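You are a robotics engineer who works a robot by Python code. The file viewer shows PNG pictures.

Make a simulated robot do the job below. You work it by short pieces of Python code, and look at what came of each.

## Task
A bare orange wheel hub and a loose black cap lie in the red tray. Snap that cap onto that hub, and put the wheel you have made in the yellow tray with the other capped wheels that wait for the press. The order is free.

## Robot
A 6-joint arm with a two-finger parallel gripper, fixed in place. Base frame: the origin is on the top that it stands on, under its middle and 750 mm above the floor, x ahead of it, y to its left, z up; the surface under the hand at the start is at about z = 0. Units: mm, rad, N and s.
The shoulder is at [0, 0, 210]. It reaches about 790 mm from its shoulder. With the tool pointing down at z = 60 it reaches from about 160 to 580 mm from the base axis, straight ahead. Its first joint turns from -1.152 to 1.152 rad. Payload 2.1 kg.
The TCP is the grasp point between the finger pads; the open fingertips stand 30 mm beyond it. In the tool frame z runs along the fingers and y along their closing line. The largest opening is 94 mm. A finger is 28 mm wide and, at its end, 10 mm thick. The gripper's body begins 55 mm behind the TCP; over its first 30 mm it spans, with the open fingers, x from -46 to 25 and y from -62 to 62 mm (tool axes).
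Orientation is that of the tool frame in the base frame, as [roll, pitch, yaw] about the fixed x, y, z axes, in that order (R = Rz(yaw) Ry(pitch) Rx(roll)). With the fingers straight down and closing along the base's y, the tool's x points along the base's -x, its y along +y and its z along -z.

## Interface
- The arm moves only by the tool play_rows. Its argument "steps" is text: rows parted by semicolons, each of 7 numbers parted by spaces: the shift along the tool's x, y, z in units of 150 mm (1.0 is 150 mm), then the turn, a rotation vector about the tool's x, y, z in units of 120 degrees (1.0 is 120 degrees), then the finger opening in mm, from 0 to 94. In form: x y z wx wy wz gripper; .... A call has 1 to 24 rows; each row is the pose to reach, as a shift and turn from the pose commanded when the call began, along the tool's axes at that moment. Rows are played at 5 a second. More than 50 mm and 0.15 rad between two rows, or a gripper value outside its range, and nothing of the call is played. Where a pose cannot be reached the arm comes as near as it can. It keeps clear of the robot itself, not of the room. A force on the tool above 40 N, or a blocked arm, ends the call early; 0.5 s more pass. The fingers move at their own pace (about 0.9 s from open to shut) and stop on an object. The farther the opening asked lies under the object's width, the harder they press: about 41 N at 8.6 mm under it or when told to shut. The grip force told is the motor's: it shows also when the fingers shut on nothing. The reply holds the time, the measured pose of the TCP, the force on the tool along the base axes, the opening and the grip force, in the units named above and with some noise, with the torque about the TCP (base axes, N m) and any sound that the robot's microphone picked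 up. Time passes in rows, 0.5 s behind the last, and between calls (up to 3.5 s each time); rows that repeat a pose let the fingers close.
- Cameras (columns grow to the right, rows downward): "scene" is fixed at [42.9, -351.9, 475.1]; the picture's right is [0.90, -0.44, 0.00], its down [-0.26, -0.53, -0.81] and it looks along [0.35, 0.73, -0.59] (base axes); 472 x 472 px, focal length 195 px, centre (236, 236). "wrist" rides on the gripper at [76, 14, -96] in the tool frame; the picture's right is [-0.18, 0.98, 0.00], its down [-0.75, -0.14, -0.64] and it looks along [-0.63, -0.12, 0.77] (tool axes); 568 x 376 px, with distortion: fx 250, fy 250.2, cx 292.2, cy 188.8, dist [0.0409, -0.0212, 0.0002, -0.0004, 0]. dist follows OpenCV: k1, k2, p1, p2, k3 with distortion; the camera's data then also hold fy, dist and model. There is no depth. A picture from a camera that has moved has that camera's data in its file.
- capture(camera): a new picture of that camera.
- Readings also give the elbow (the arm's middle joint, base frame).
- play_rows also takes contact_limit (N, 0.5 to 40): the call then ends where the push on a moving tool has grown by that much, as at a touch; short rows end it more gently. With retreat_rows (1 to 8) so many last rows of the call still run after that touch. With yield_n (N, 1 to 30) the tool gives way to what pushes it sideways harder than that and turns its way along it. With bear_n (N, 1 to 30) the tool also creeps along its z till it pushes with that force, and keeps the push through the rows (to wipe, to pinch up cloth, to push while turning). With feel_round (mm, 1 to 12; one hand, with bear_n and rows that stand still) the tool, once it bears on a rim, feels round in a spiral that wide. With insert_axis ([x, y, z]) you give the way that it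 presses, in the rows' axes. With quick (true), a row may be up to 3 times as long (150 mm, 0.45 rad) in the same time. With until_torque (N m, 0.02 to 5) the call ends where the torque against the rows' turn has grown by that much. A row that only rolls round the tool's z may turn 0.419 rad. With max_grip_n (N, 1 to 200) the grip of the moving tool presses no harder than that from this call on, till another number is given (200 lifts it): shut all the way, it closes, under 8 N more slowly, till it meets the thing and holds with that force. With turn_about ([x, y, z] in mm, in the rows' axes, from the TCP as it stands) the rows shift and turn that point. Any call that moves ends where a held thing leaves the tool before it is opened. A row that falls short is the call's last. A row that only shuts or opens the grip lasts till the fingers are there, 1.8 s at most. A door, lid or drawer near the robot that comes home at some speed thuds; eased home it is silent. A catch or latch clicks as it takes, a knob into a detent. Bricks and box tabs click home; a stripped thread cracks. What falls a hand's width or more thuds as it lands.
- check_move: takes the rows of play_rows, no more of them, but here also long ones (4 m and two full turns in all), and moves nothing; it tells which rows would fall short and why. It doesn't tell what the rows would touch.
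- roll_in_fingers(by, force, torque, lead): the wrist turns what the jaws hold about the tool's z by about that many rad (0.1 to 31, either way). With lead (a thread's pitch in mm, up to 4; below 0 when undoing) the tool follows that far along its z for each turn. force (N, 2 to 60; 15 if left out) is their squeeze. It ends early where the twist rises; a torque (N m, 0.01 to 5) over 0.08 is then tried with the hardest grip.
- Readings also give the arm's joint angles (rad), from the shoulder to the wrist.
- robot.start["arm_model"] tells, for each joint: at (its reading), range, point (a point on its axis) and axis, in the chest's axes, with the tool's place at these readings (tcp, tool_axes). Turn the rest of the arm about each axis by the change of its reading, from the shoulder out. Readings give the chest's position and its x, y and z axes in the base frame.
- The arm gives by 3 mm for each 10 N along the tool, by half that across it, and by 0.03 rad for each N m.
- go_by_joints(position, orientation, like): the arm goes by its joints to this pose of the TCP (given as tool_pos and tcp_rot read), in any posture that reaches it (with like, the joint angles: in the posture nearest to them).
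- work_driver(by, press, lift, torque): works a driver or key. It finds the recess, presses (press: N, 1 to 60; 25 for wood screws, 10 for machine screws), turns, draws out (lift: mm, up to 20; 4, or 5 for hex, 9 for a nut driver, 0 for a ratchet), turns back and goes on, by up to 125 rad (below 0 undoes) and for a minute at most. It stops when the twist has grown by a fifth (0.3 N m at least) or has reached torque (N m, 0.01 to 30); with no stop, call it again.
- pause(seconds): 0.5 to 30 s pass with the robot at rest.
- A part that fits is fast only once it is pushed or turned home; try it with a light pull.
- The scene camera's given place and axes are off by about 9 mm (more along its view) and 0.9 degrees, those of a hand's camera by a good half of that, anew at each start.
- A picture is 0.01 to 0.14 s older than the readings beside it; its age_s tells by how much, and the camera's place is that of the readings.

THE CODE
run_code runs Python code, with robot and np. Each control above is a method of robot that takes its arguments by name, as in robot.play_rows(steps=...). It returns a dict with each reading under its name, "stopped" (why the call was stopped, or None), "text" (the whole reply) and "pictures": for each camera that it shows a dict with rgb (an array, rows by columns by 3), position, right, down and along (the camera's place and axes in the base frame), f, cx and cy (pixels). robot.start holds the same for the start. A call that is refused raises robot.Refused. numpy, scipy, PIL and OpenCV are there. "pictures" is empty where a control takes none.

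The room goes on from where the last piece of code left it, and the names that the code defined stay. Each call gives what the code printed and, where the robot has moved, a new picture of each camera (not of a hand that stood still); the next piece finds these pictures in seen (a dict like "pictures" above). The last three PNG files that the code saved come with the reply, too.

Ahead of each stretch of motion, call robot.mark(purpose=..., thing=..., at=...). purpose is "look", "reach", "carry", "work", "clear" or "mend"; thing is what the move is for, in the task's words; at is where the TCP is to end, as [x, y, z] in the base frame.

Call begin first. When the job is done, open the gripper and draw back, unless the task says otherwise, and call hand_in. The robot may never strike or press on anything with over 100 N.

Request:
begin()

```text
The code runs in /workdir/runs/start0.
time: 0.0
tool_pos: [321.8, -33.9, 256.2]
tcp_rot: [3.141, 0.0, 3.141]
ft_force: [-0.7, 0.6, 0.6]
moment: [0.01, 0.04, -0.03]
gripper_width: 93.9
finger_force: 0.0
joint angles: [0.105, -0.11, 0.0, 1.597, 0.0, 1.571, -0.105]
elbow: [-26.6, 0.6, 458.3]
chest position: [-0.2, 0.3, 210.0]
chest axes: [[1.0, 0.0, 0.0], [0.0, 1.0, 0.0], [0.0, 0.0, 1.0]]
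at 0 s; pictures: scene, wrist
```

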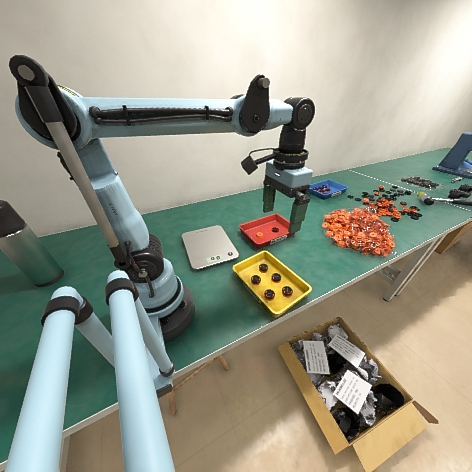

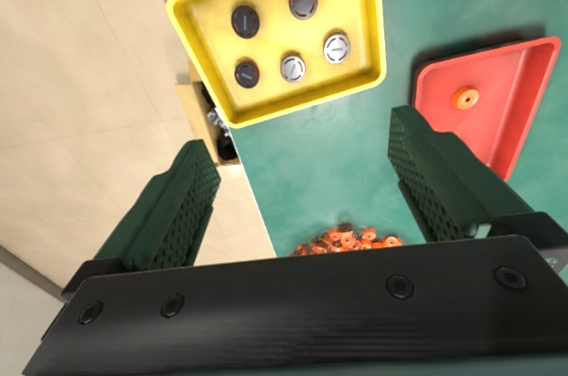

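```python
import cv2, json
from PIL import Image
s=robot.start
for k,v in s.items():
    if k not in('pictures',): print(k, v)
for c,p in s['pictures'].items():
    print(c,{k:v for k,v in p.items() if k!='rgb'}, p['rgb'].shape)
def crop(img,x0,y0,x1,y1,z,name):
    im=cv2.resize(np.ascontiguousarray(img[y0:y1,x0:x1]),None,fx=z,fy=z,interpolation=cv2.INTER_CUBIC)
    Image.fromarray(im).save(name)
crop(s['pictures']['scene']['rgb'],215,195,335,325,8,'a.png')
crop(s['pictures']['wrist']['rgb'],150,0,568,200,3,'b.png')
```

```text
stopped None
text time: 0.0
tool_pos: [321.8, -33.9, 256.2]
tcp_rot: [3.141, 0.0, 3.141]
ft_force: [-0.7, 0.6, 0.6]
moment: [0.01, 0.04, -0.03]
gripper_width: 93.9
finger_force: 0.0
joint angles: [0.105, -0.11, 0.0, 1.597, 0.0, 1.571, -0.105]
elbow: [-26.6, 0.6, 458.3]
chest position: [-0.2, 0.3, 210.0]
chest axes: [[1.0, 0.0, 0.0], [0.0, 1.0, 0.0], [0.0, 0.0, 1.0]]
time 0.0
tool_pos [321.8, -33.9, 256.2]
tcp_rot [3.141, 0.0, 3.141]
ft_force [-0.7, 0.6, 0.6]
moment [0.01, 0.04, -0.03]
gripper_width 93.9
finger_force 0.0
joint angles [0.105, -0.11, 0.0, 1.597, 0.0, 1.571, -0.105]
elbow [-26.6, 0.6, 458.3]
chest position [-0.2, 0.3, 210.0]
chest axes [[1.0, 0.0, 0.0], [0.0, 1.0, 0.0], [0.0, 0.0, 1.0]]
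arm_model {'at': [0.10402, -0.11013, 0.0, 1.59767, -0.00017, 1.57062, -0.10402], 'range': [[-1.11701, 1.11701], [-0.90757, 1.46608], [0.0, 0.0], [0.48869, 2.9147], [-2.86234, 2.86234], [-2.00713, 2.00713], [-3.00197, 3.00197]], 'point': [[0.0, 0.0, -110.0], [0.0, 0.0, 0.0], [-8.2, 0.9, 74.6], [-27.3, 2.9, 248.5], [221.2, -23.1, 241.8], [320.7, -33.5, 241.8], [320.7, -33.5, 180.8]], 'axis': [[0.0, 0.0, -1.0], [0.0, 0.0, 0.0], [0.0, 0.0, 0.0], [0.0, 0.0, 0.0], [0.9946, -0.1039, 0.0], [0.1039, 0.9946, -0.0002], [0.0002, -0.0002, -1.0]], 'slides': [False, False, False, False, False, False, False], 'tcp': [320.7, -33.6, 45.8], 'tool_axes': [[-1.0, 0.0001, -0.0002], [0.0001, 1.0, -0.0002], [0.0002, -0.0002, -1.0]]}
scene {'position': array([  42.9, -351.9,  475.1]), 'right': array([ 0.899 , -0.4379,  0.    ]), 'down': array([-0.2564, -0.5264, -0.8107]), 'along': array([ 0.3549,  0.7288, -0.5855]), 'f': 195.1, 'cx': 236.0, 'cy': 236.0, 'age_s': 0.103} (472, 472, 3)
wrist {'position': array([244. , -19. , 350.7]), 'right': array([ 1.840e-01,  9.829e-01, -9.000e-04]), 'down': array([ 0.754 , -0.1406,  0.6418]), 'along': array([ 0.6307, -0.1187, -0.767 ]), 'f': 250.0, 'cx': 292.2, 'cy': 188.8, 'fy': 250.2, 'dist': array([ 0.0409, -0.0212,  0.0002, -0.0004,  0.    ]), 'model': 'radial', 'age_s': 0.086} (376, 568, 3)
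at 0 s; pictures: a.png, b.png
```

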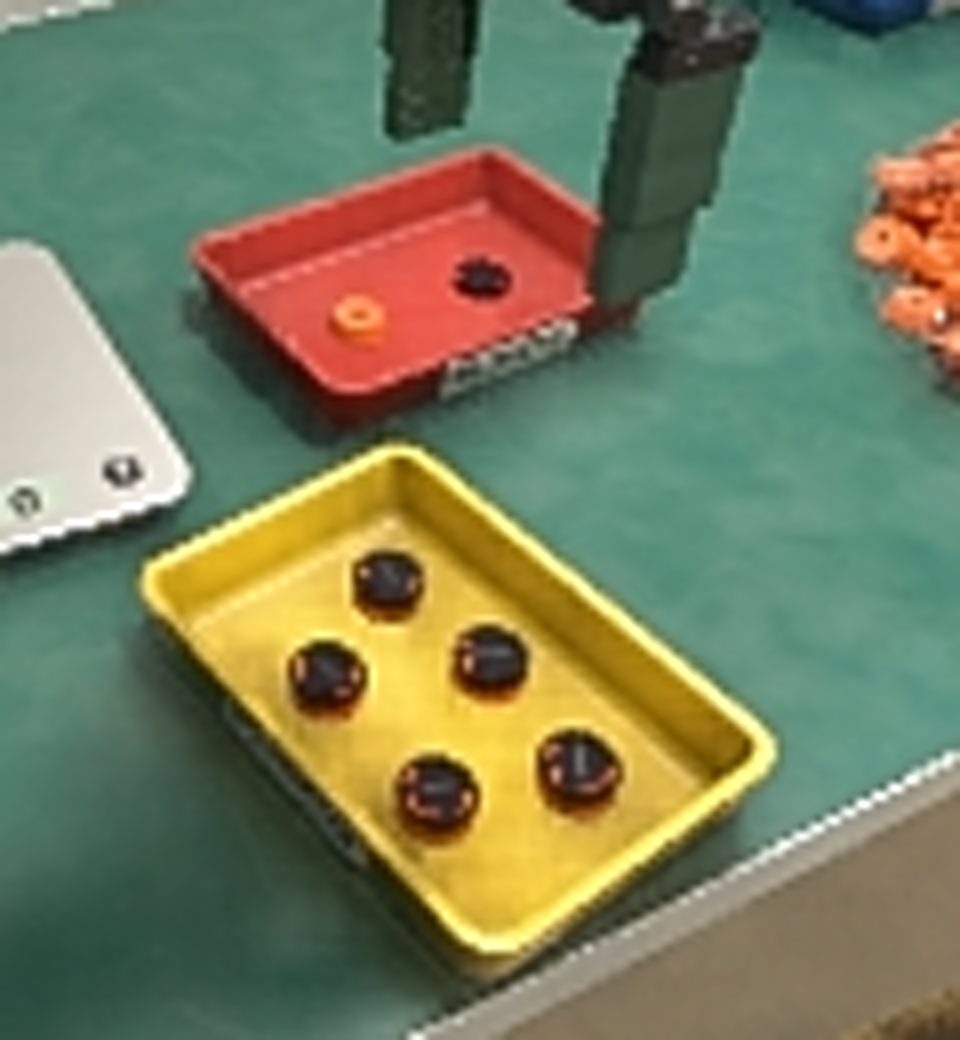

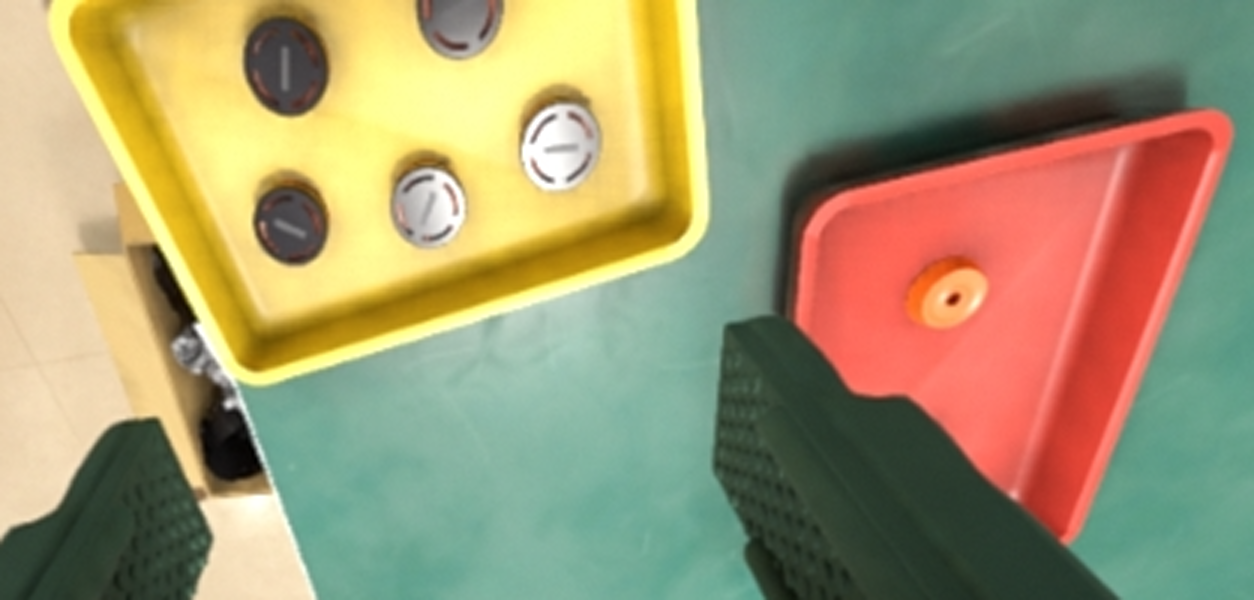

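```python
from scipy.spatial.transform import Rotation as Rot
np.set_printoptions(precision=2,suppress=True)
def ray(p,u,v):
    if 'dist' in p:
        K=np.array([[p['f'],0,p['cx']],[0,p.get('fy',p['f']),p['cy']],[0,0,1]])
        x,y=cv2.undistortPoints(np.array([[[u,v]]],float),K,np.array(p['dist'],float))[0,0]
    else:
        x=(u-p['cx'])/p['f']; y=(v-p['cy'])/p['f']
    d=np.array(p['along'])+x*np.array(p['right'])+y*np.array(p['down'])
    return np.array(p['position'],float), d/np.linalg.norm(d)
def onz(p,u,v,z):
    o,d=ray(p,u,v); return o+d*(z-o[2])/d[2]
def proj(p,P):
    q=np.atleast_2d(np.array(P,float))-np.array(p['position'])
    c=np.stack([q@p['right'],q@p['down'],q@p['along']],1)
    K=np.array([[p['f'],0,p['cx']],[0,p.get('fy',p['f']),p['cy']],[0,0,1]])
    uv,_=cv2.projectPoints(c,np.zeros(3),np.zeros(3),K,np.array(p.get('dist',np.zeros(5)),float))
    return uv[:,0].squeeze()
def tri(rs):
    A=np.zeros((3,3));b=np.zeros(3)
    for o,d in rs:
        M=np.eye(3)-np.outer(d,d);A+=M;b+=M@o
    P=np.linalg.solve(A,b)
    return P,[np.linalg.norm((np.eye(3)-np.outer(d,d))@(P-o)) for o,d in rs]
S0=s['pictures']['scene'];W0=s['pictures']['wrist']
def sc(x,y): return (215+(x+.5)/8-.5,195+(y+.5)/8-.5)
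def wc(x,y): return (150+(x+.5)/3-.5,(y+.5)/3-.5)
pairs={'hub':((357,314),(953,298)),'w1':((388,578),(561,146)),'w2':((491,658),(429,206)),'w3':((578,765),(291,226)),'w4':((436,792),(286,66)),'w5':((327,676),(459,12)),
'ycorner_far':((395,447),(695,245)),'ycorner_r':((770,748),(250,378)),'red_near':((335,388),(815,205)),'red_left':((195,250),(1222,118))}
for k,(a,b) in pairs.items():
    print(k,tri([ray(S0,*sc(*a)),ray(W0,*wc(*b))]))
for z in(0,5,10,15):
    print(z,'hub',onz(S0,*sc(357,314),z),onz(W0,*wc(953,298),z),'cap',onz(S0,*sc(483,276),z))
crop(S0['rgb'],245,215,295,250,20,'a.png')
crop(W0['rgb'],440,75,495,120,16,'b.png')
crop(W0['rgb'],220,0,360,95,8,'c.png')
```

```text
hub (array([404.28, 179.38,  26.55]), [np.float64(0.1743468712818872), np.float64(0.17434687128185092)])
w1 (array([317.27,  18.08,  25.05]), [np.float64(2.744853334995977), np.float64(2.74485333499594)])
w2 (array([329.12, -35.51,  24.8 ]), [np.float64(3.1410084455177834), np.float64(3.1410084455177754)])
w3 (array([325.93, -91.95,  26.73]), [np.float64(3.225240567366083), np.float64(3.2252405673661366)])
w4 (array([274.68, -78.1 ,  25.31]), [np.float64(3.837441785643898), np.float64(3.837441785643891)])
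w5 (array([269.97, -13.91,  22.78]), [np.float64(2.7658056399098503), np.float64(2.7658056399098014)])
ycorner_far (array([353.57,  66.1 ,  44.65]), [np.float64(0.8019157389593944), np.float64(0.8019157389594088)])
ycorner_r (array([ 379.22, -125.05,   43.02]), [np.float64(3.2245544801497705), np.float64(3.224554480149798)])
red_near (array([346.35, 106.48,  50.64]), [np.float64(0.17376123054296838), np.float64(0.1737612305430453)])
red_left (array([346.44, 246.78,  42.17]), [np.float64(1.2678052904782426), np.float64(1.267805290478323)])
0 hub [425.86 210.77   0.  ] [417.24 195.7   -0.  ] cap [506.7  211.49  -0.  ]
5 hub [421.83 204.85   5.  ] [414.77 192.64   5.  ] cap [501.82 205.56   5.  ]
10 hub [417.8  198.93  10.  ] [412.3  189.58  10.  ] cap [496.94 199.63  10.  ]
15 hub [413.77 193.01  15.  ] [409.83 186.52  15.  ] cap [492.06 193.7   15.  ]
at 0 s; pictures: a.png, b.png, c.png
```

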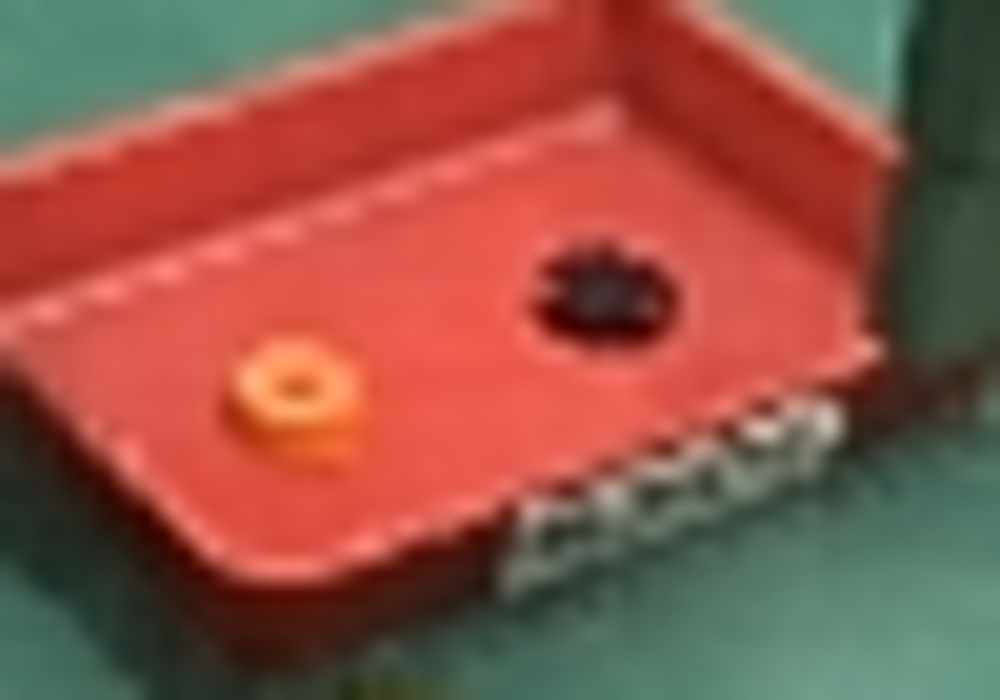

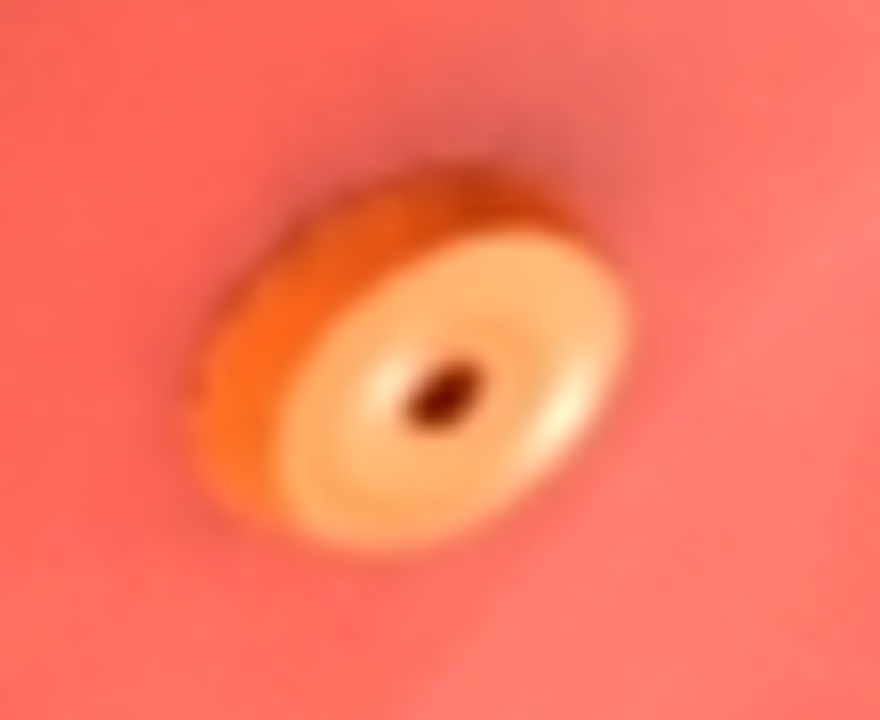

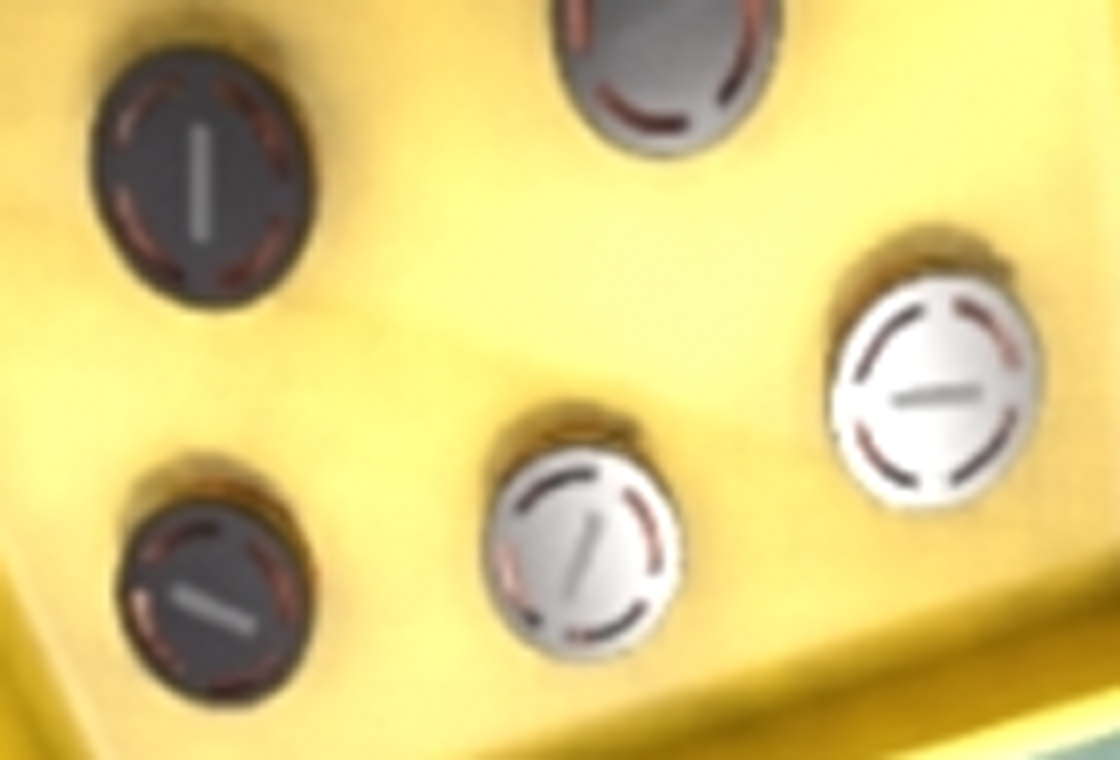

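```python
def Rm(rpy): return Rot.from_euler('xyz',rpy).as_matrix()
R0=np.diag([-1.,1.,-1.])
cmd={'p':np.array(s['tool_pos'],float),'R':R0.copy(),'g':94.}
log=[]
def rows_for(poses):
    out=[]
    for p,R,g in poses:
        d=cmd['R'].T@(np.array(p,float)-cmd['p'])/150
        w=Rot.from_matrix(cmd['R'].T@R).as_rotvec()/np.radians(120)
        out.append(' '.join(f'{x:.5f}' for x in [*d,*w])+f' {g:.1f}')
    return '; '.join(out)
def play(poses,**kw):
    r=robot.play_rows(steps=rows_for(poses),**kw)
    p,R,g=poses[-1]
    cmd.update(p=np.array(p,float),R=R.copy(),g=g)
    print(r['text']); log.append(r)
    return r
def path(pts,n,g=None,R=None):
    # Bezier from the commanded pose through control points, eased
    P=[cmd['p']]+[np.array(q,float) for q in pts]
    R=cmd['R'] if R is None else R; g=cmd['g'] if g is None else g
    w=Rot.from_matrix(cmd['R'].T@R).as_rotvec()
    def bez(t):
        Q=list(P)
        while len(Q)>1: Q=[a*(1-t)+b*t for a,b in zip(Q[:-1],Q[1:])]
        return Q[0]
    ts=np.linspace(0,1,200); C=np.array([bez(t) for t in ts]); L=np.r_[0,np.cumsum(np.linalg.norm(np.diff(C,axis=0),axis=1))]
    out=[]
    for i in range(1,n+1):
        u=i/n; e=0.35*u+0.65*(3*u*u-2*u**3)
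        t=np.interp(e*L[-1],L,ts) if L[-1]>1e-6 else e
        out.append((bez(t),cmd['R']@Rot.from_rotvec(w*e).as_matrix(),g))
    return out
for nm,(a,b) in {'far':(485,148),'near':(335,388),'left':(195,250)}.items(): print(nm,onz(S0,*sc(a,b),45))
ps=path([(400,130,200),(440,180,125)],9,g=56)
print(robot.check_move(steps=rows_for(ps))['text'])
robot.mark(purpose='reach',thing='black cap',at=[485,187,36])
r1=play(ps)
```

```text
far [539.18 264.69  45.  ]
near [350.55 112.49  45.  ]
left [345.24 241.73  45.  ]
every row is in reach
time: 2.4
tool_pos: [440.5, 181.9, 124.8]
tcp_rot: [-3.14, 0.0, 3.141]
ft_force: [0.8, 0.4, 0.5]
moment: [0.01, 0.0, 0.0]
gripper_width: 56.1
finger_force: 0.1
joint angles: [-0.394, 0.614, 0.0, 1.953, 0.0, 1.571, 0.394]
elbow: [132.3, 55.5, 413.7]
joints allow a turn about the tool's z of: [2.618, -3.316]
chest position: [-0.2, 0.3, 210.0]
chest axes: [[1.0, 0.0, 0.0], [0.0, 1.0, 0.0], [0.0, 0.0, 1.0]]
at 2 s; pictures: scene, wrist
```

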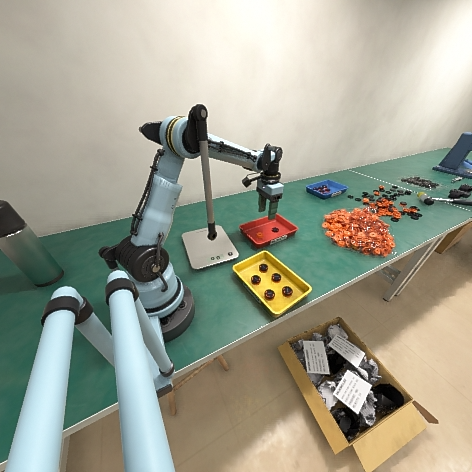

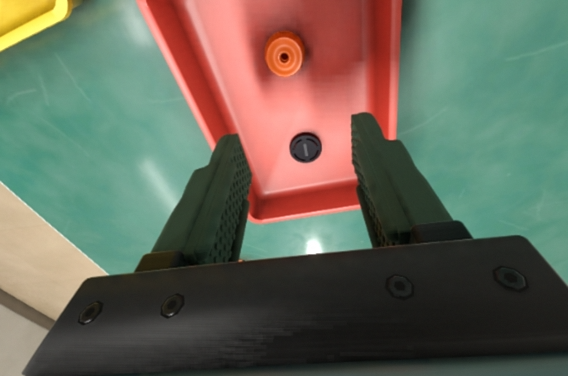

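```python
W1=seen['wrist'];S1=seen['scene']
print({k:v for k,v in W1.items() if k!='rgb'})
crop(W1['rgb'],255,22,315,87,14,'a.png')
def gam(img,g=0.5): return (255*(img/255.)**g).astype(np.uint8)
crop(gam(W1['rgb']),280,122,332,172,16,'b.png')
crop(W1['rgb'],180,90,420,270,5,'c.png')
```

```text
{'position': array([361.7, 197.2, 220. ]), 'right': array([ 0.18,  0.98, -0.  ]), 'down': array([ 0.75, -0.14,  0.64]), 'along': array([ 0.63, -0.12, -0.77]), 'f': 250.0, 'cx': 292.2, 'cy': 188.8, 'fy': 250.2, 'dist': array([ 0.04, -0.02,  0.  , -0.  ,  0.  ]), 'model': 'radial', 'age_s': 0.091}
at 2 s; pictures: a.png, b.png, c.png
```

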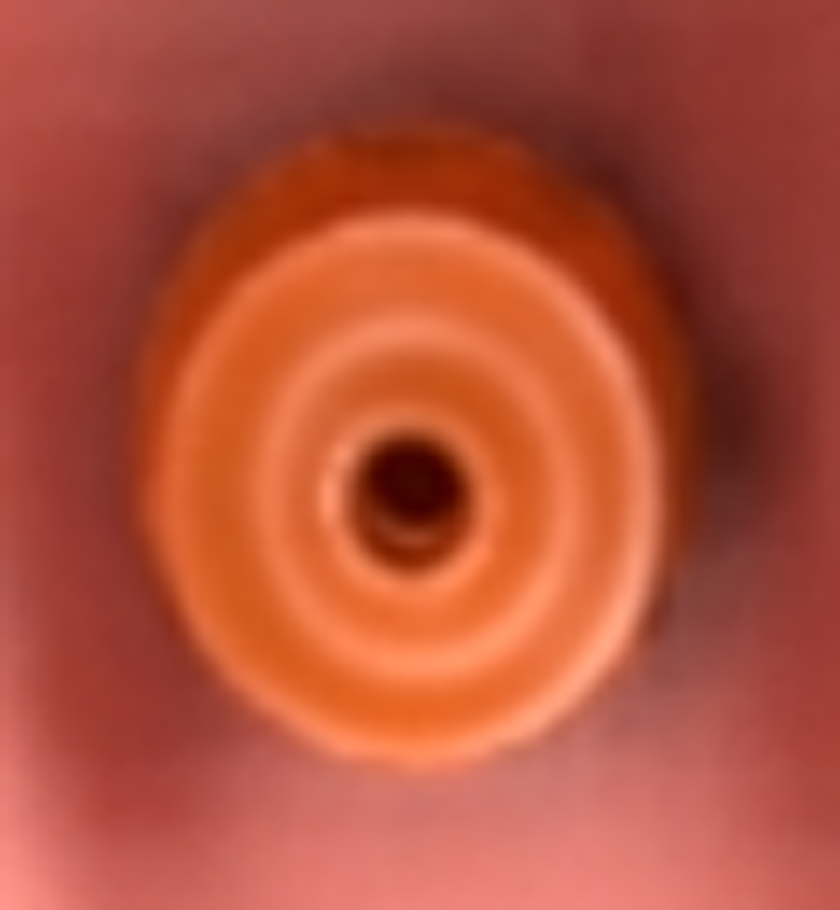

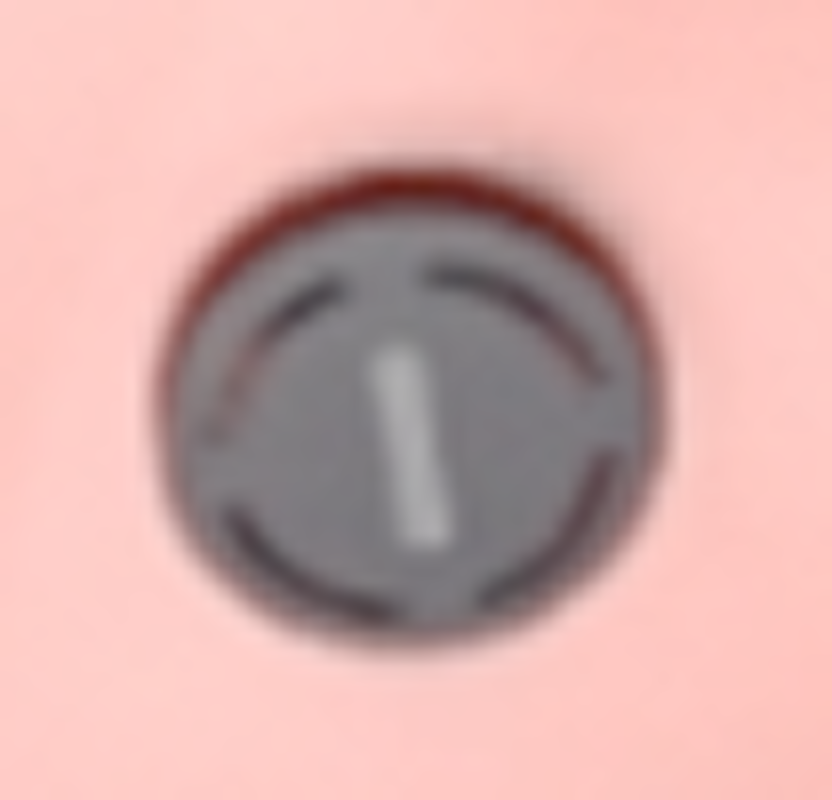

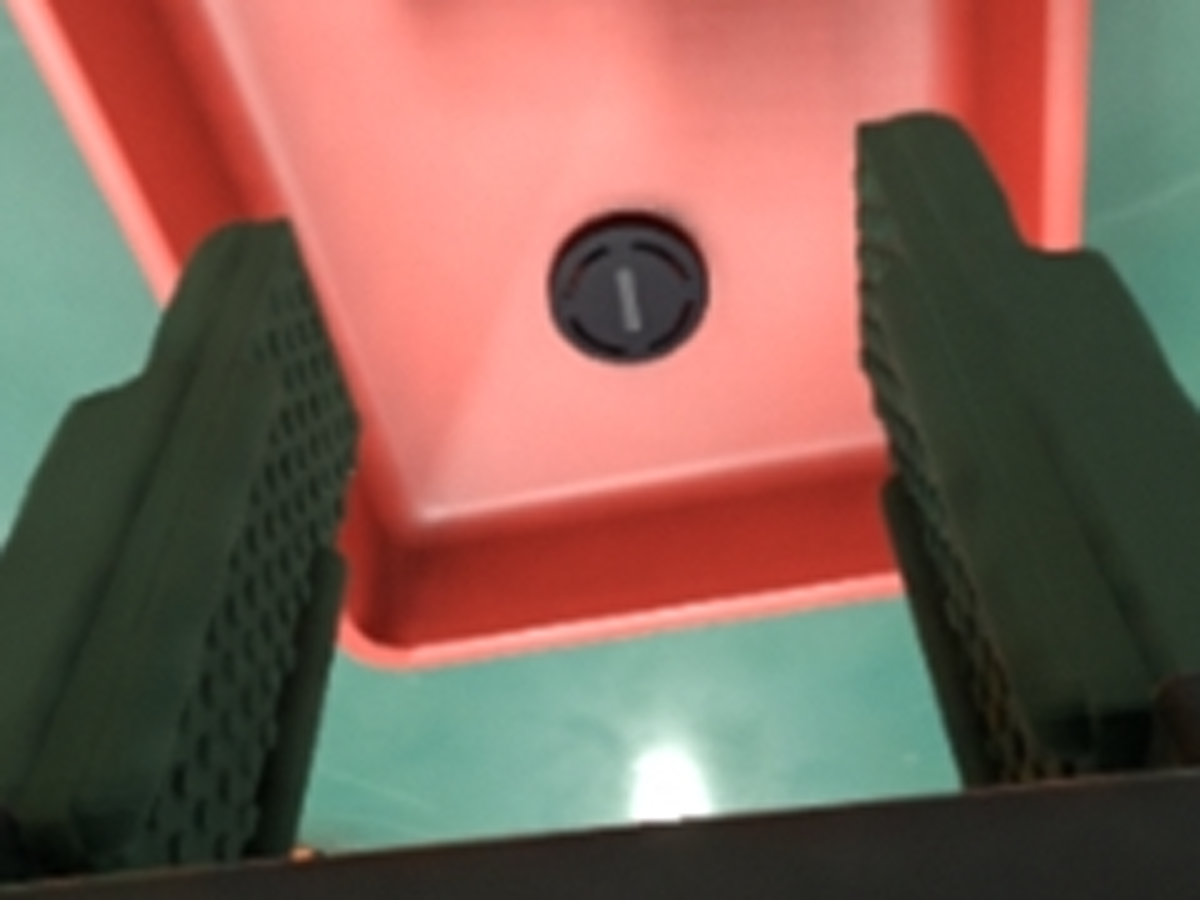

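```python
def cc(x,y,x0,y0,z): return (x0+(x+.5)/z-.5,y0+(y+.5)/z-.5)
h0=cc(445,396,440,75,16); h1=cc(411,502,255,22,14); c1=cc(412,447,280,122,16)
print('hub W0/W1',tri([ray(W0,*h0),ray(W1,*h1)]))
print('hub S/W1',tri([ray(S0,*cc(297,385,245,215,20)),ray(W1,*h1)]))
print('cap S/W1',tri([ray(S0,*cc(603,291,245,215,20)),ray(W1,*c1)]))
for z in (5,10,15,20,25):
    print(z,'hub',onz(W1,*h1,z),onz(W0,*h0,z),'cap',onz(W1,*c1,z),
      'dcap',np.linalg.norm(onz(W1,*cc(160,420,280,122,16),z)-onz(W1,*cc(665,420,280,122,16),z)),
      'dhub',np.linalg.norm(onz(W1,*cc(158,490,255,22,14),z)-onz(W1,*cc(662,490,255,22,14),z)))
# fingertip corners
def toolpt(r,q): return np.array(r['tool_pos'])+Rm(r['tcp_rot'])@np.array(q,float)
for r,W in((s,W0),(r1,W1)):
    g=r['gripper_width']/2
    for q in([14,g,30],[-14,g,30],[14,-g,30],[-14,-g,30],[0,0,30]): print(q,proj(W,toolpt(r,q)))
print(cc(857,125,180,90,5),cc(862,350,180,90,5),cc(290,218,180,90,5),cc(358,425,180,90,5))
def overlay(W,pts,x0,y0,x1,y1,z,name,g=1):
    im=cv2.resize(np.ascontiguousarray(gam(W['rgb'],g)[y0:y1,x0:x1]),None,fx=z,fy=z,interpolation=cv2.INTER_CUBIC)
    for u,v in np.atleast_2d(pts):
        cv2.circle(im,(int(round((u-x0+.5)*z-.5)),int(round((v-y0+.5)*z-.5))),2,(0,255,255),-1)
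    Image.fromarray(im).save(name)
pts=lambda r,W:[proj(W,toolpt(r,[x,sg*r['gripper_width']/2,z])) for x in(14,-14) for sg in(1,-1) for z in (30,20,10,0)]
overlay(W1,pts(r1,W1),180,90,420,270,5,'a.png',.6)
overlay(W0,pts(s,W0),140,90,460,270,4,'b.png',.6)
```

```text
hub W0/W1 (array([404.93, 182.43,  22.47]), [np.float64(1.5845402385677165), np.float64(1.5845402385677128)])
hub S/W1 (array([404.96, 182.29,  24.25]), [np.float64(2.053117615851083), np.float64(2.0531176158510474)])
cap S/W1 (array([483.  , 186.21,  21.21]), [np.float64(1.4840903578855147), np.float64(1.4840903578855236)])
5 hub [407.12 181.8    5.  ] [415.18 192.76   5.  ] cap [491.07 185.76   5.  ] dcap 31.087936313327255 dhub 27.80608343189602
10 hub [406.06 182.16  10.  ] [412.71 189.69  10.  ] cap [488.07 186.02  10.  ] dcap 30.364961050226672 dhub 27.15943032882866
15 hub [405.01 182.52  15.  ] [410.23 186.63  15.  ] cap [485.06 186.29  15.  ] dcap 29.641985787126014 dhub 26.512777225761308
20 hub [403.95 182.87  20.  ] [407.75 183.57  20.  ] cap [482.05 186.56  20.  ] dcap 28.919010524025385 dhub 25.86612412269398
25 hub [402.89 183.23  25.  ] [405.28 180.51  25.  ] cap [479.04 186.82  25.  ] dcap 28.196035260924727 dhub 25.219471019626628
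[14, 46.95, 30] [374.93 119.58]
[-14, 46.95, 30] [373.62 163.35]
[14, -46.95, 30] [206.22 148.1 ]
[-14, -46.95, 30] [223.88 185.63]
[0, 0, 30] [291.86 156.03]
[14, 28.05, 30] [337.85 126.99]
[-14, 28.05, 30] [340.94 168.77]
[14, -28.05, 30] [238.33 143.85]
[-14, -28.05, 30] [252.45 182.01]
[0, 0, 30] [291.6  156.84]
(351.0, 114.6) (352.0, 159.6) (237.6, 133.2) (251.2, 174.6)
at 2 s; pictures: a.png, b.png
```

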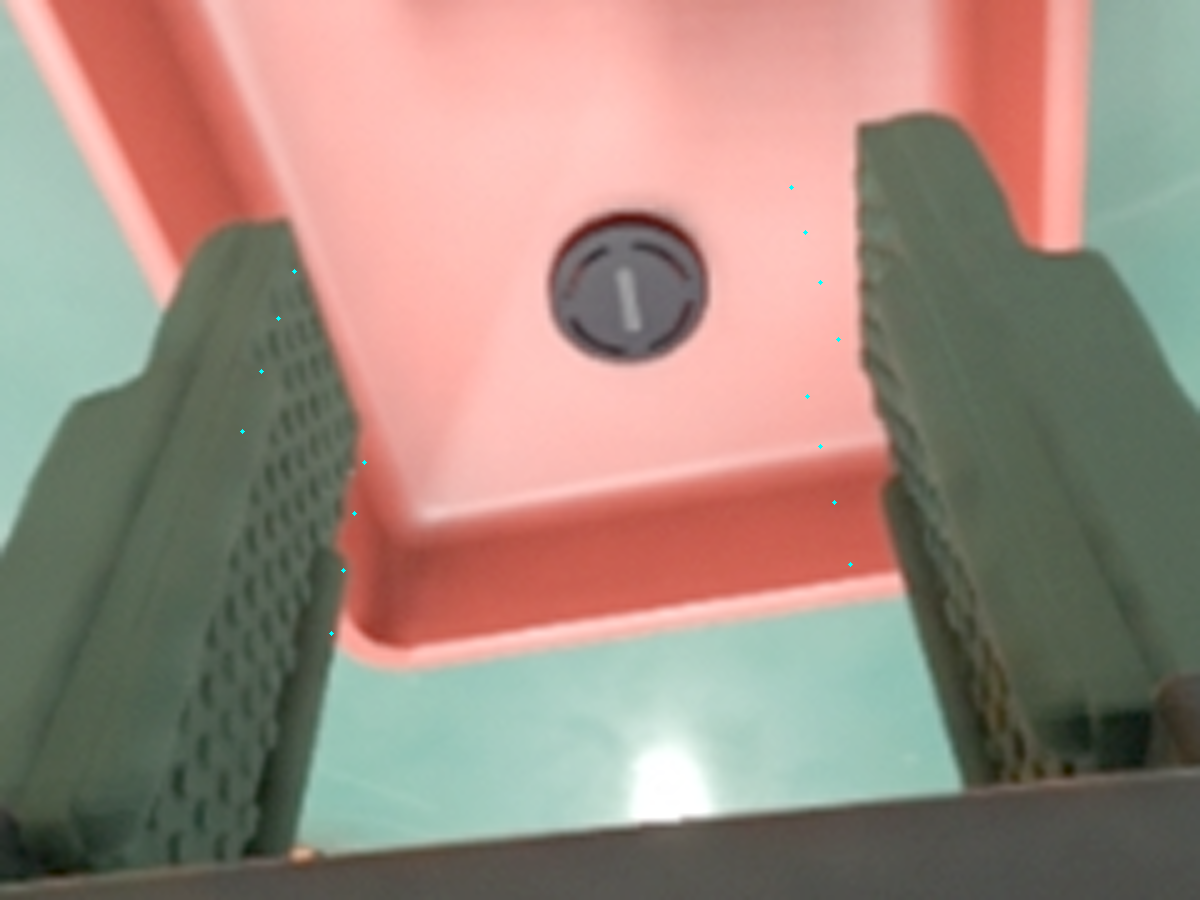

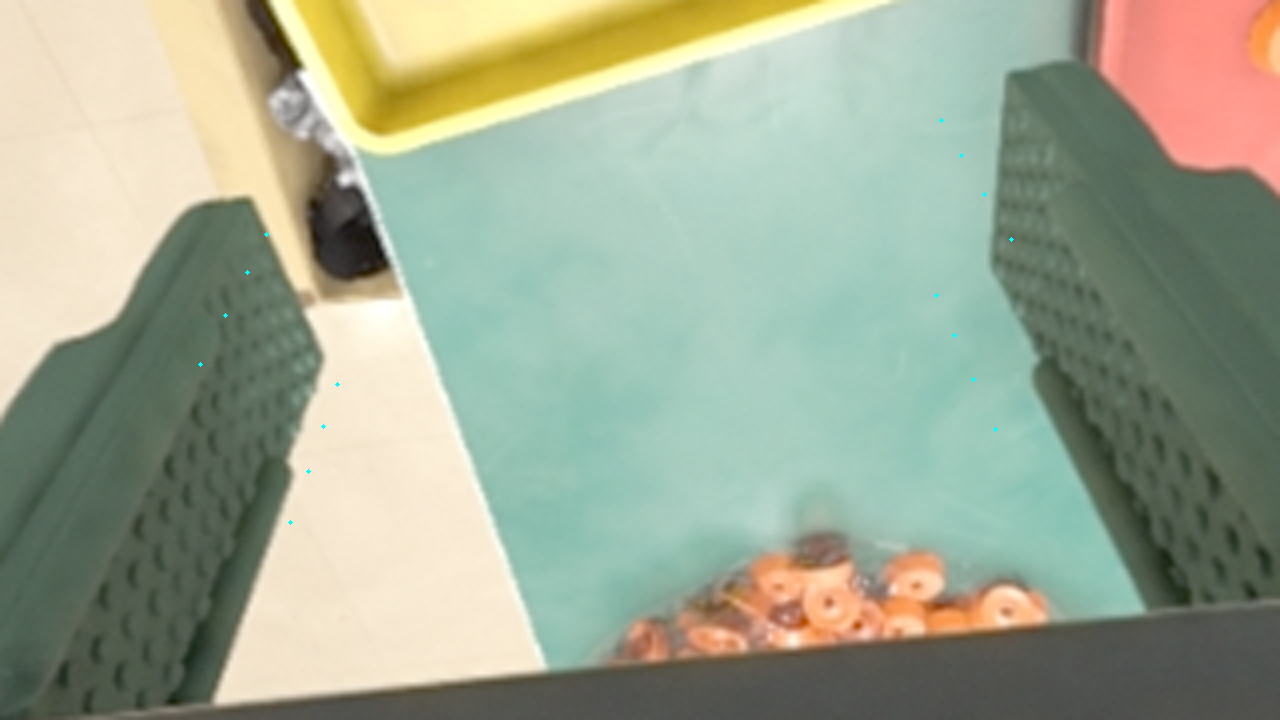

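```python
from scipy.optimize import least_squares
def camtool(r,W):
    R=Rm(r['tcp_rot']); return R.T@(W['position']-np.array(r['tool_pos'])), R.T@np.stack([W['right'],W['down'],W['along']],1)
print(camtool(s,W0),camtool(r1,W1))
def fix(W,x):
    A=np.stack([W['right'],W['down'],W['along']],1)
    B=A@Rot.from_rotvec(x[3:6]).as_matrix()
    o=dict(W); o.update(position=W['position']+A@x[:3],right=B[:,0],down=B[:,1],along=B[:,2]); return o
tips=[(s,W0,[(1,1,391.6,107.9),(-1,1,387.6,155.9),(1,-1,201.9,139.1),(-1,-1,220.6,178.9)]),
      (r1,W1,[(1,1,351.0,114.6),(-1,1,352.0,159.6),(1,-1,237.6,133.2),(-1,-1,251.2,174.6)])]
obs={'hub':[(W0,h0),(W1,h1),(S0,cc(297,385,245,215,20))],'cap':[(W1,c1),(S0,cc(603,291,245,215,20))],
 'w1':[(S0,sc(388,578)),(W0,cc(936,396,220,0,8))],'w2':[(S0,sc(491,658)),(W0,cc(582,556,220,0,8))],
 'w3':[(S0,sc(578,765)),(W0,cc(214,610,220,0,8))],'w4':[(S0,sc(436,792)),(W0,cc(201,183,220,0,8))]}
def solve(obs,tips,verbose=True):
    names=list(obs); P0=np.array([tri([ray(W,*uv) for W,uv in obs[k]])[0] for k in names])
    def res(x):
        xw,xs,fg=x[:6],x[6:12],x[12:15]; P=x[15:].reshape(-1,3)
        out=[*(xw[:3]/[4,4,8]),*(xw[3:]/.007),*(xs[:3]/[7,7,12]),*(xs[3:]/.012),(fg[0]-14)/1.5,fg[1]/1.5,(fg[2]-30)/1.]
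        for r,W,L in tips:
            Wf=fix(W,xw)
            for sx,sy,u,v in L: out+=list((proj(Wf,toolpt(r,[sx*fg[0],sy*(r['gripper_width']/2+fg[1]),fg[2]]))-[u,v])/1.)
        for k,Pk in zip(names,P):
            for W,uv in obs[k]: out+=list((proj(fix(W,xw if 'dist' in W else xs),Pk)-uv)/.5)
        zs=[Pk[2] for k,Pk in zip(names,P) if k[0]=='w']
        out+=list((np.array(zs)-np.mean(zs))/.3)
        return np.array(out)
    o=least_squares(res,np.r_[np.zeros(12),14,0,30,P0.ravel()],x_scale='jac')
    sd=np.sqrt(np.diag(np.linalg.inv(o.jac.T@o.jac)))
    x=o.x
    if verbose:
        print('cost',o.cost,'wrist',x[:3],np.degrees(x[3:6]),'scene',x[6:9],np.degrees(x[9:12]),'finger',x[12:15])
        for k,Pk,sk in zip(names,x[15:].reshape(-1,3),sd[15:].reshape(-1,3)): print(k,Pk,sk)
        print(o.fun)
    return x,dict(zip(names,x[15:].reshape(-1,3)))
X,PT=solve(obs,tips)
```

```text
(array([ 77.81,  14.91, -94.49]), array([[-0.18, -0.75, -0.63],
       [ 0.98, -0.14, -0.12],
       [ 0.  , -0.64,  0.77]])) (array([ 78.81,  15.1 , -95.22]), array([[-0.18, -0.75, -0.63],
       [ 0.98, -0.14, -0.12],
       [ 0.  , -0.64,  0.77]]))
cost 6.834515301486356 wrist [-3.53  3.76 10.94] [ 0.1   0.37 -0.51] scene [ 0.27  2.19 -2.86] [-0.27  0.34  0.28] finger [13.56  1.38 29.99]
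hub [412.27 178.13  16.73] [1.3  0.66 3.4 ]
cap [490.64 182.52  14.13] [2.86 0.77 4.92]
w1 [324.02  14.79  16.89] [1.96 1.33 6.22]
w2 [336.05 -39.3   16.88] [2.15 1.37 6.22]
w3 [333.89 -96.34  16.91] [2.18 2.05 6.22]
w4 [281.25 -82.29  16.89] [1.69 1.79 6.22]
[-0.88  0.94  1.37  0.26  0.93 -1.27  0.04  0.31 -0.24 -0.4   0.5   0.41
 -0.29  0.92 -0.01  0.04 -0.62  0.   -1.08  0.34 -0.83  0.04 -0.23 -0.19
  0.74 -0.09  1.   -0.51  0.77  0.27  0.42  0.18 -0.36 -0.07  0.19  0.2
  0.24  0.   -0.03  0.11 -0.07 -0.05 -0.15 -0.04  0.   -0.2  -0.21 -0.09
  0.05  0.27  0.39  0.19 -0.08 -0.25 -0.12 -0.08  0.07 -0.02 -0.03  0.07
 -0.02]
at 2 s; pictures: none, as the robot has not moved
```

```python
ps=path([(484,180,105),(488,180.5,62)],5,g=48)
robot.mark(purpose='reach',thing='black cap',at=[490,182,35])
r2=play(ps)
```

```text
time: 3.7
tool_pos: [485.8, 181.7, 62.7]
tcp_rot: [3.141, 0.0, 3.141]
ft_force: [0.5, 0.3, 0.4]
moment: [-0.02, -0.01, 0.02]
gripper_width: 48.1
finger_force: 0.0
joint angles: [-0.356, 0.887, 0.0, 2.023, 0.0, 1.571, 0.356]
elbow: [182.2, 68.0, 367.8]
joints allow a turn about the tool's z of: [2.618, -3.316]
chest position: [-0.2, 0.3, 210.0]
chest axes: [[1.0, 0.0, 0.0], [0.0, 1.0, 0.0], [0.0, 0.0, 1.0]]
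at 4 s; pictures: scene, wrist
```

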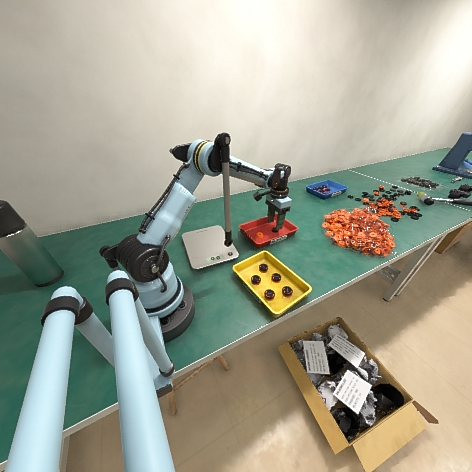

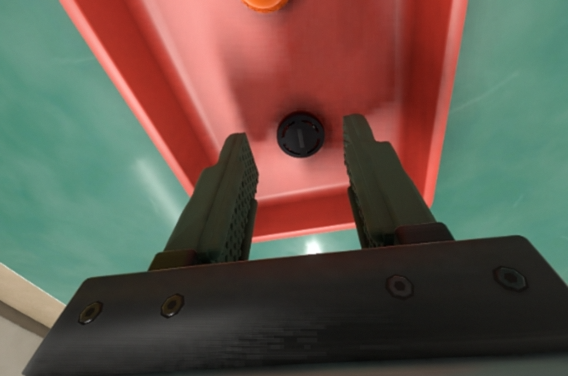

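```python
W2=seen['wrist']
caps=[robot.capture(camera='wrist') for i in range(6)]
for c in caps: print(c.get('tool_pos'),c['pictures']['wrist']['position'],c.get('tcp_rot'))
print(W2['position'],caps[0]['text'])
avg=np.mean([c['pictures']['wrist']['rgb'] for c in caps],0)
W2a=dict(W2);W2a['rgb']=avg.astype(np.uint8)
crop(gam(avg,.5),268,102,334,168,14,'a.png')
crop(gam(avg,.6),200,90,400,230,6,'b.png')
```

```text
None [408.7 196.7 159.9] None
None [408.7 196.7 159.9] None
None [408.7 196.7 159.9] None
None [408.7 196.7 159.9] None
None [408.7 196.7 159.9] None
None [408.7 196.7 159.9] None
[408.7 196.7 159.9] taken
at 4 s; pictures: a.png, b.png
```

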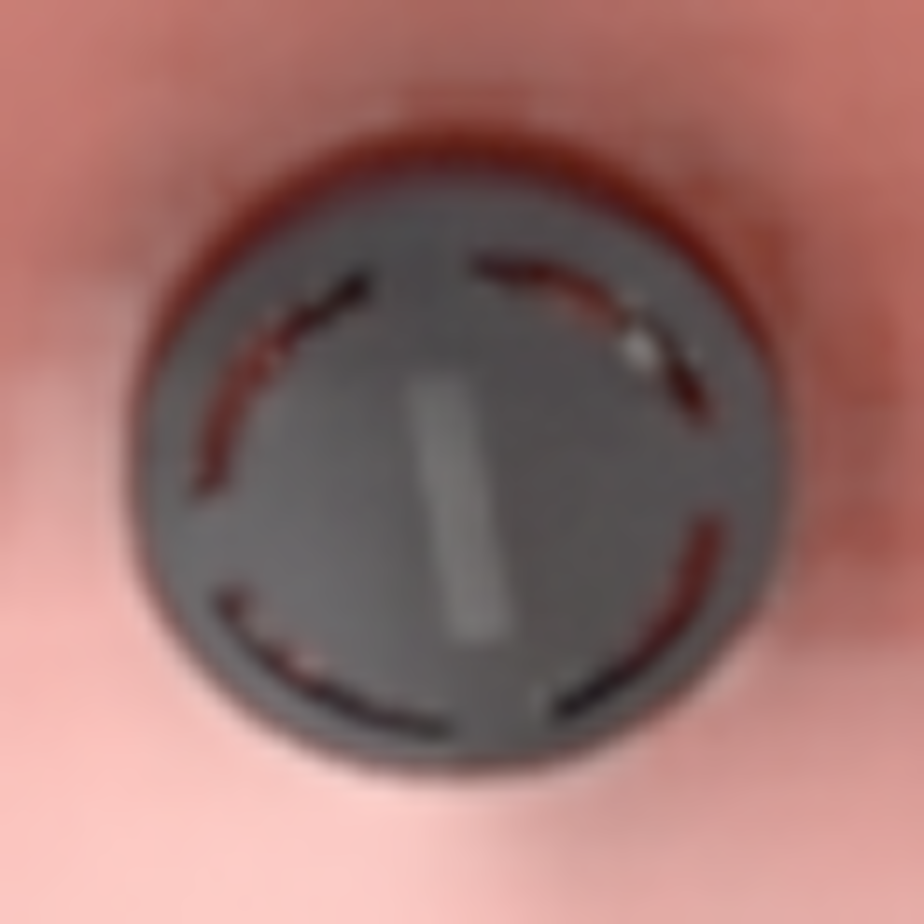

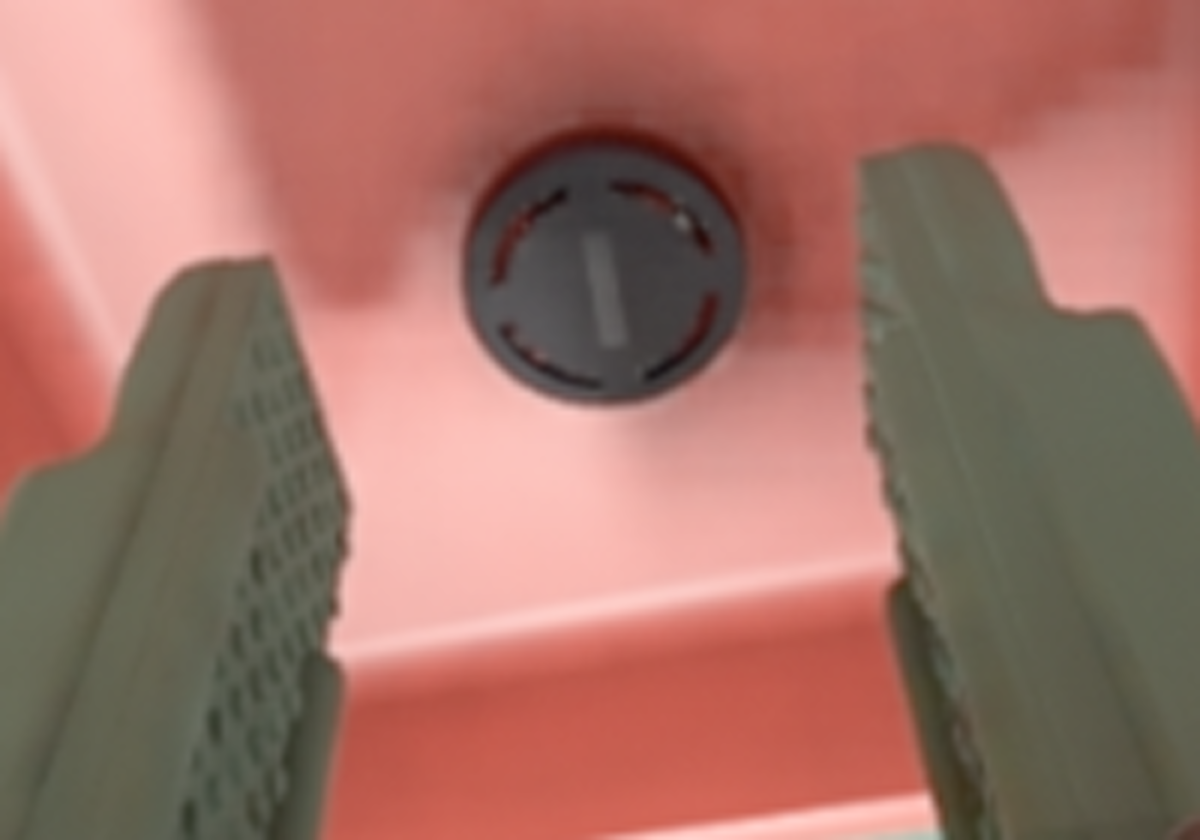

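```python
np.set_printoptions(precision=4)
for r in (s,r1,r2):
    w=r['pictures'].get('wrist')
    print(r['tool_pos'], r['tcp_rot'], None if w is None else (w['position'],w['along'],w['right']))
print(W1['position'],W1['along'],W2['position'],W2['along'])
np.set_printoptions(precision=2)
CT=np.array([76,14,-96.]); 
AT=R0.T@np.stack([W0['right'],W0['down'],W0['along']],1)
def pose_from_cam(W,g):
    A=np.stack([W['right'],W['down'],W['along']],1)
    R=Rot.from_matrix(A@np.linalg.inv(AT)).as_matrix()
    return {'tool_pos':W['position']-R@CT,'tcp_rot':Rot.from_matrix(R).as_euler('xyz'),'gripper_width':g}
q0,q1,q2=pose_from_cam(W0,93.9),pose_from_cam(W1,56.1),pose_from_cam(W2,48.1)
print(q0,q1,q2)
c2=cc(459,506,268,102,14)
tips=[(q0,W0,tips[0][2]),(q1,W1,tips[1][2]),(q2,W2,[(1,1,*cc(860,158,200,90,6)),(1,-1,*cc(272,256,200,90,6)),(-1,-1,*cc(352,505,200,90,6))])]
obs['cap']=[(W1,c1),(S0,cc(603,291,245,215,20)),(W2,c2)]
X,PT=solve(obs,tips)
for z in (6,8,10,12,14):
    a,b=fix(W1,X[:6]),fix(W2,X[:6])
    print(z,onz(a,*c1,z),onz(b,*c2,z),np.linalg.norm(onz(a,*cc(160,420,280,122,16),z-3)-onz(a,*cc(665,420,280,122,16),z-3)),np.linalg.norm(onz(b,*cc(132,470,268,102,14),z-3)-onz(b,*cc(792,470,268,102,14),z-3)))
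```

```text
[321.8, -33.9, 256.2] [3.141, 0.0, 3.141] (array([244. , -19. , 350.7]), array([ 0.6307, -0.1187, -0.767 ]), array([ 0.184 ,  0.9829, -0.0009]))
[440.5, 181.9, 124.8] [-3.14, 0.0, 3.141] None
[485.8, 181.7, 62.7] [3.141, 0.0, 3.141] None
[361.7 197.2 220. ] [ 0.6308 -0.1196 -0.7667] [408.7 196.7 159.9] [ 0.6305 -0.1189 -0.767 ]
{'tool_pos': array([320. , -33. , 254.7]), 'tcp_rot': array([-3.14,  0.  , -3.14]), 'gripper_width': 93.9} {'tool_pos': array([437.72, 183.09, 124.03]), 'tcp_rot': array([-3.14,  0.  ,  3.14]), 'gripper_width': 56.1} {'tool_pos': array([484.69, 182.68,  63.89]), 'tcp_rot': array([3.14, 0.  , 3.14]), 'gripper_width': 48.1}
cost 8.506243468654185 wrist [-3.4   0.08 12.01] [-0.26  0.59 -0.55] scene [-0.01  2.42 -3.57] [-0.38  0.31  0.38] finger [13.41  0.84 29.83]
hub [411.3  179.1   15.28] [1.14 0.59 2.98]
cap [492.61 183.81   8.84] [2.54 0.48 4.68]
w1 [324.35  16.1   12.82] [1.8  1.24 6.09]
w2 [336.58 -38.2   12.81] [1.99 1.22 6.09]
w3 [334.55 -95.48  12.84] [2.01 1.89 6.1 ]
w4 [281.62 -81.45  12.82] [1.48 1.64 6.1 ]
[-0.85  0.02  1.5  -0.65  1.46 -1.37 -0.    0.35 -0.3  -0.56  0.45  0.56
 -0.39  0.56 -0.17 -0.1   0.15 -0.32 -0.62  0.19 -0.38 -0.11  0.04  0.24
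  0.18  0.1   0.73 -0.4   0.03  0.41 -0.03  0.02  0.22 -0.17 -0.22  0.05
 -0.13  0.04 -0.75 -0.07  0.4  -0.21 -0.28  0.9   1.55  0.5   0.46 -0.54
 -1.06 -0.1  -0.05 -0.03  0.02 -0.23 -0.21 -0.1   0.06  0.27  0.3   0.16
 -0.09 -0.16 -0.1  -0.06  0.04 -0.01 -0.03  0.06 -0.02]
6 [493.45 183.38   6.  ] [494.54 183.76   6.  ] 30.14114278936037 30.817090750890483
8 [492.23 183.47   8.  ] [493.45 183.87   8.  ] 29.85111426913323 30.39991195980985
10 [491.01 183.56  10.  ] [492.36 183.99  10.  ] 29.56108574890609 29.98273316872922
12 [489.79 183.64  12.  ] [491.27 184.1   12.  ] 29.27105722867894 29.565554377648603
14 [488.57 183.73  14.  ] [490.18 184.21  14.  ] 28.98102870845179 29.148375586567997
at 4 s; pictures: none, as the robot has not moved
```

```python
p=cmd['p'].copy(); tx,ty=p[0]+7.5,p[1]+1.3
ps=[((p[0]+4,p[1]+.7,57),R0,44),((p[0]+7,ty,51),R0,44),((tx,ty,45),R0,44),((tx,ty,40),R0,44)]+[((tx,ty,z),R0,44) for z in (37,35,33.5,32,30.5,29,27.5)]
steps=rows_for(ps)+f'; 0 0 {-0.8/150:.5f} 0 0 0 44'
robot.mark(purpose='reach',thing='black cap',at=[492,183,33])
r3=robot.play_rows(steps=steps,contact_limit=3.5,retreat_rows=1); print(r3['text'],r3['stopped'])
```

```text
time: 6.8
tool_pos: [485.9, 182.2, 69.7]
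tcp_rot: [3.141, 0.0, 3.141]
ft_force: [0.7, -0.4, -1.0]
moment: [-0.03, 0.03, 0.01]
gripper_width: 44.2
finger_force: 0.1
joint angles: [-0.36, 0.876, 0.0, 1.998, 0.0, 1.571, 0.36]
elbow: [179.5, 65.0, 369.8]
joints allow a turn about the tool's z of: [2.618, -3.316]
a touch in row 9; it went on from row 12
chest position: [-0.2, 0.3, 210.0]
chest axes: [[1.0, 0.0, 0.0], [0.0, 1.0, 0.0], [0.0, 0.0, 1.0]] None
at 7 s; pictures: scene, wrist
```

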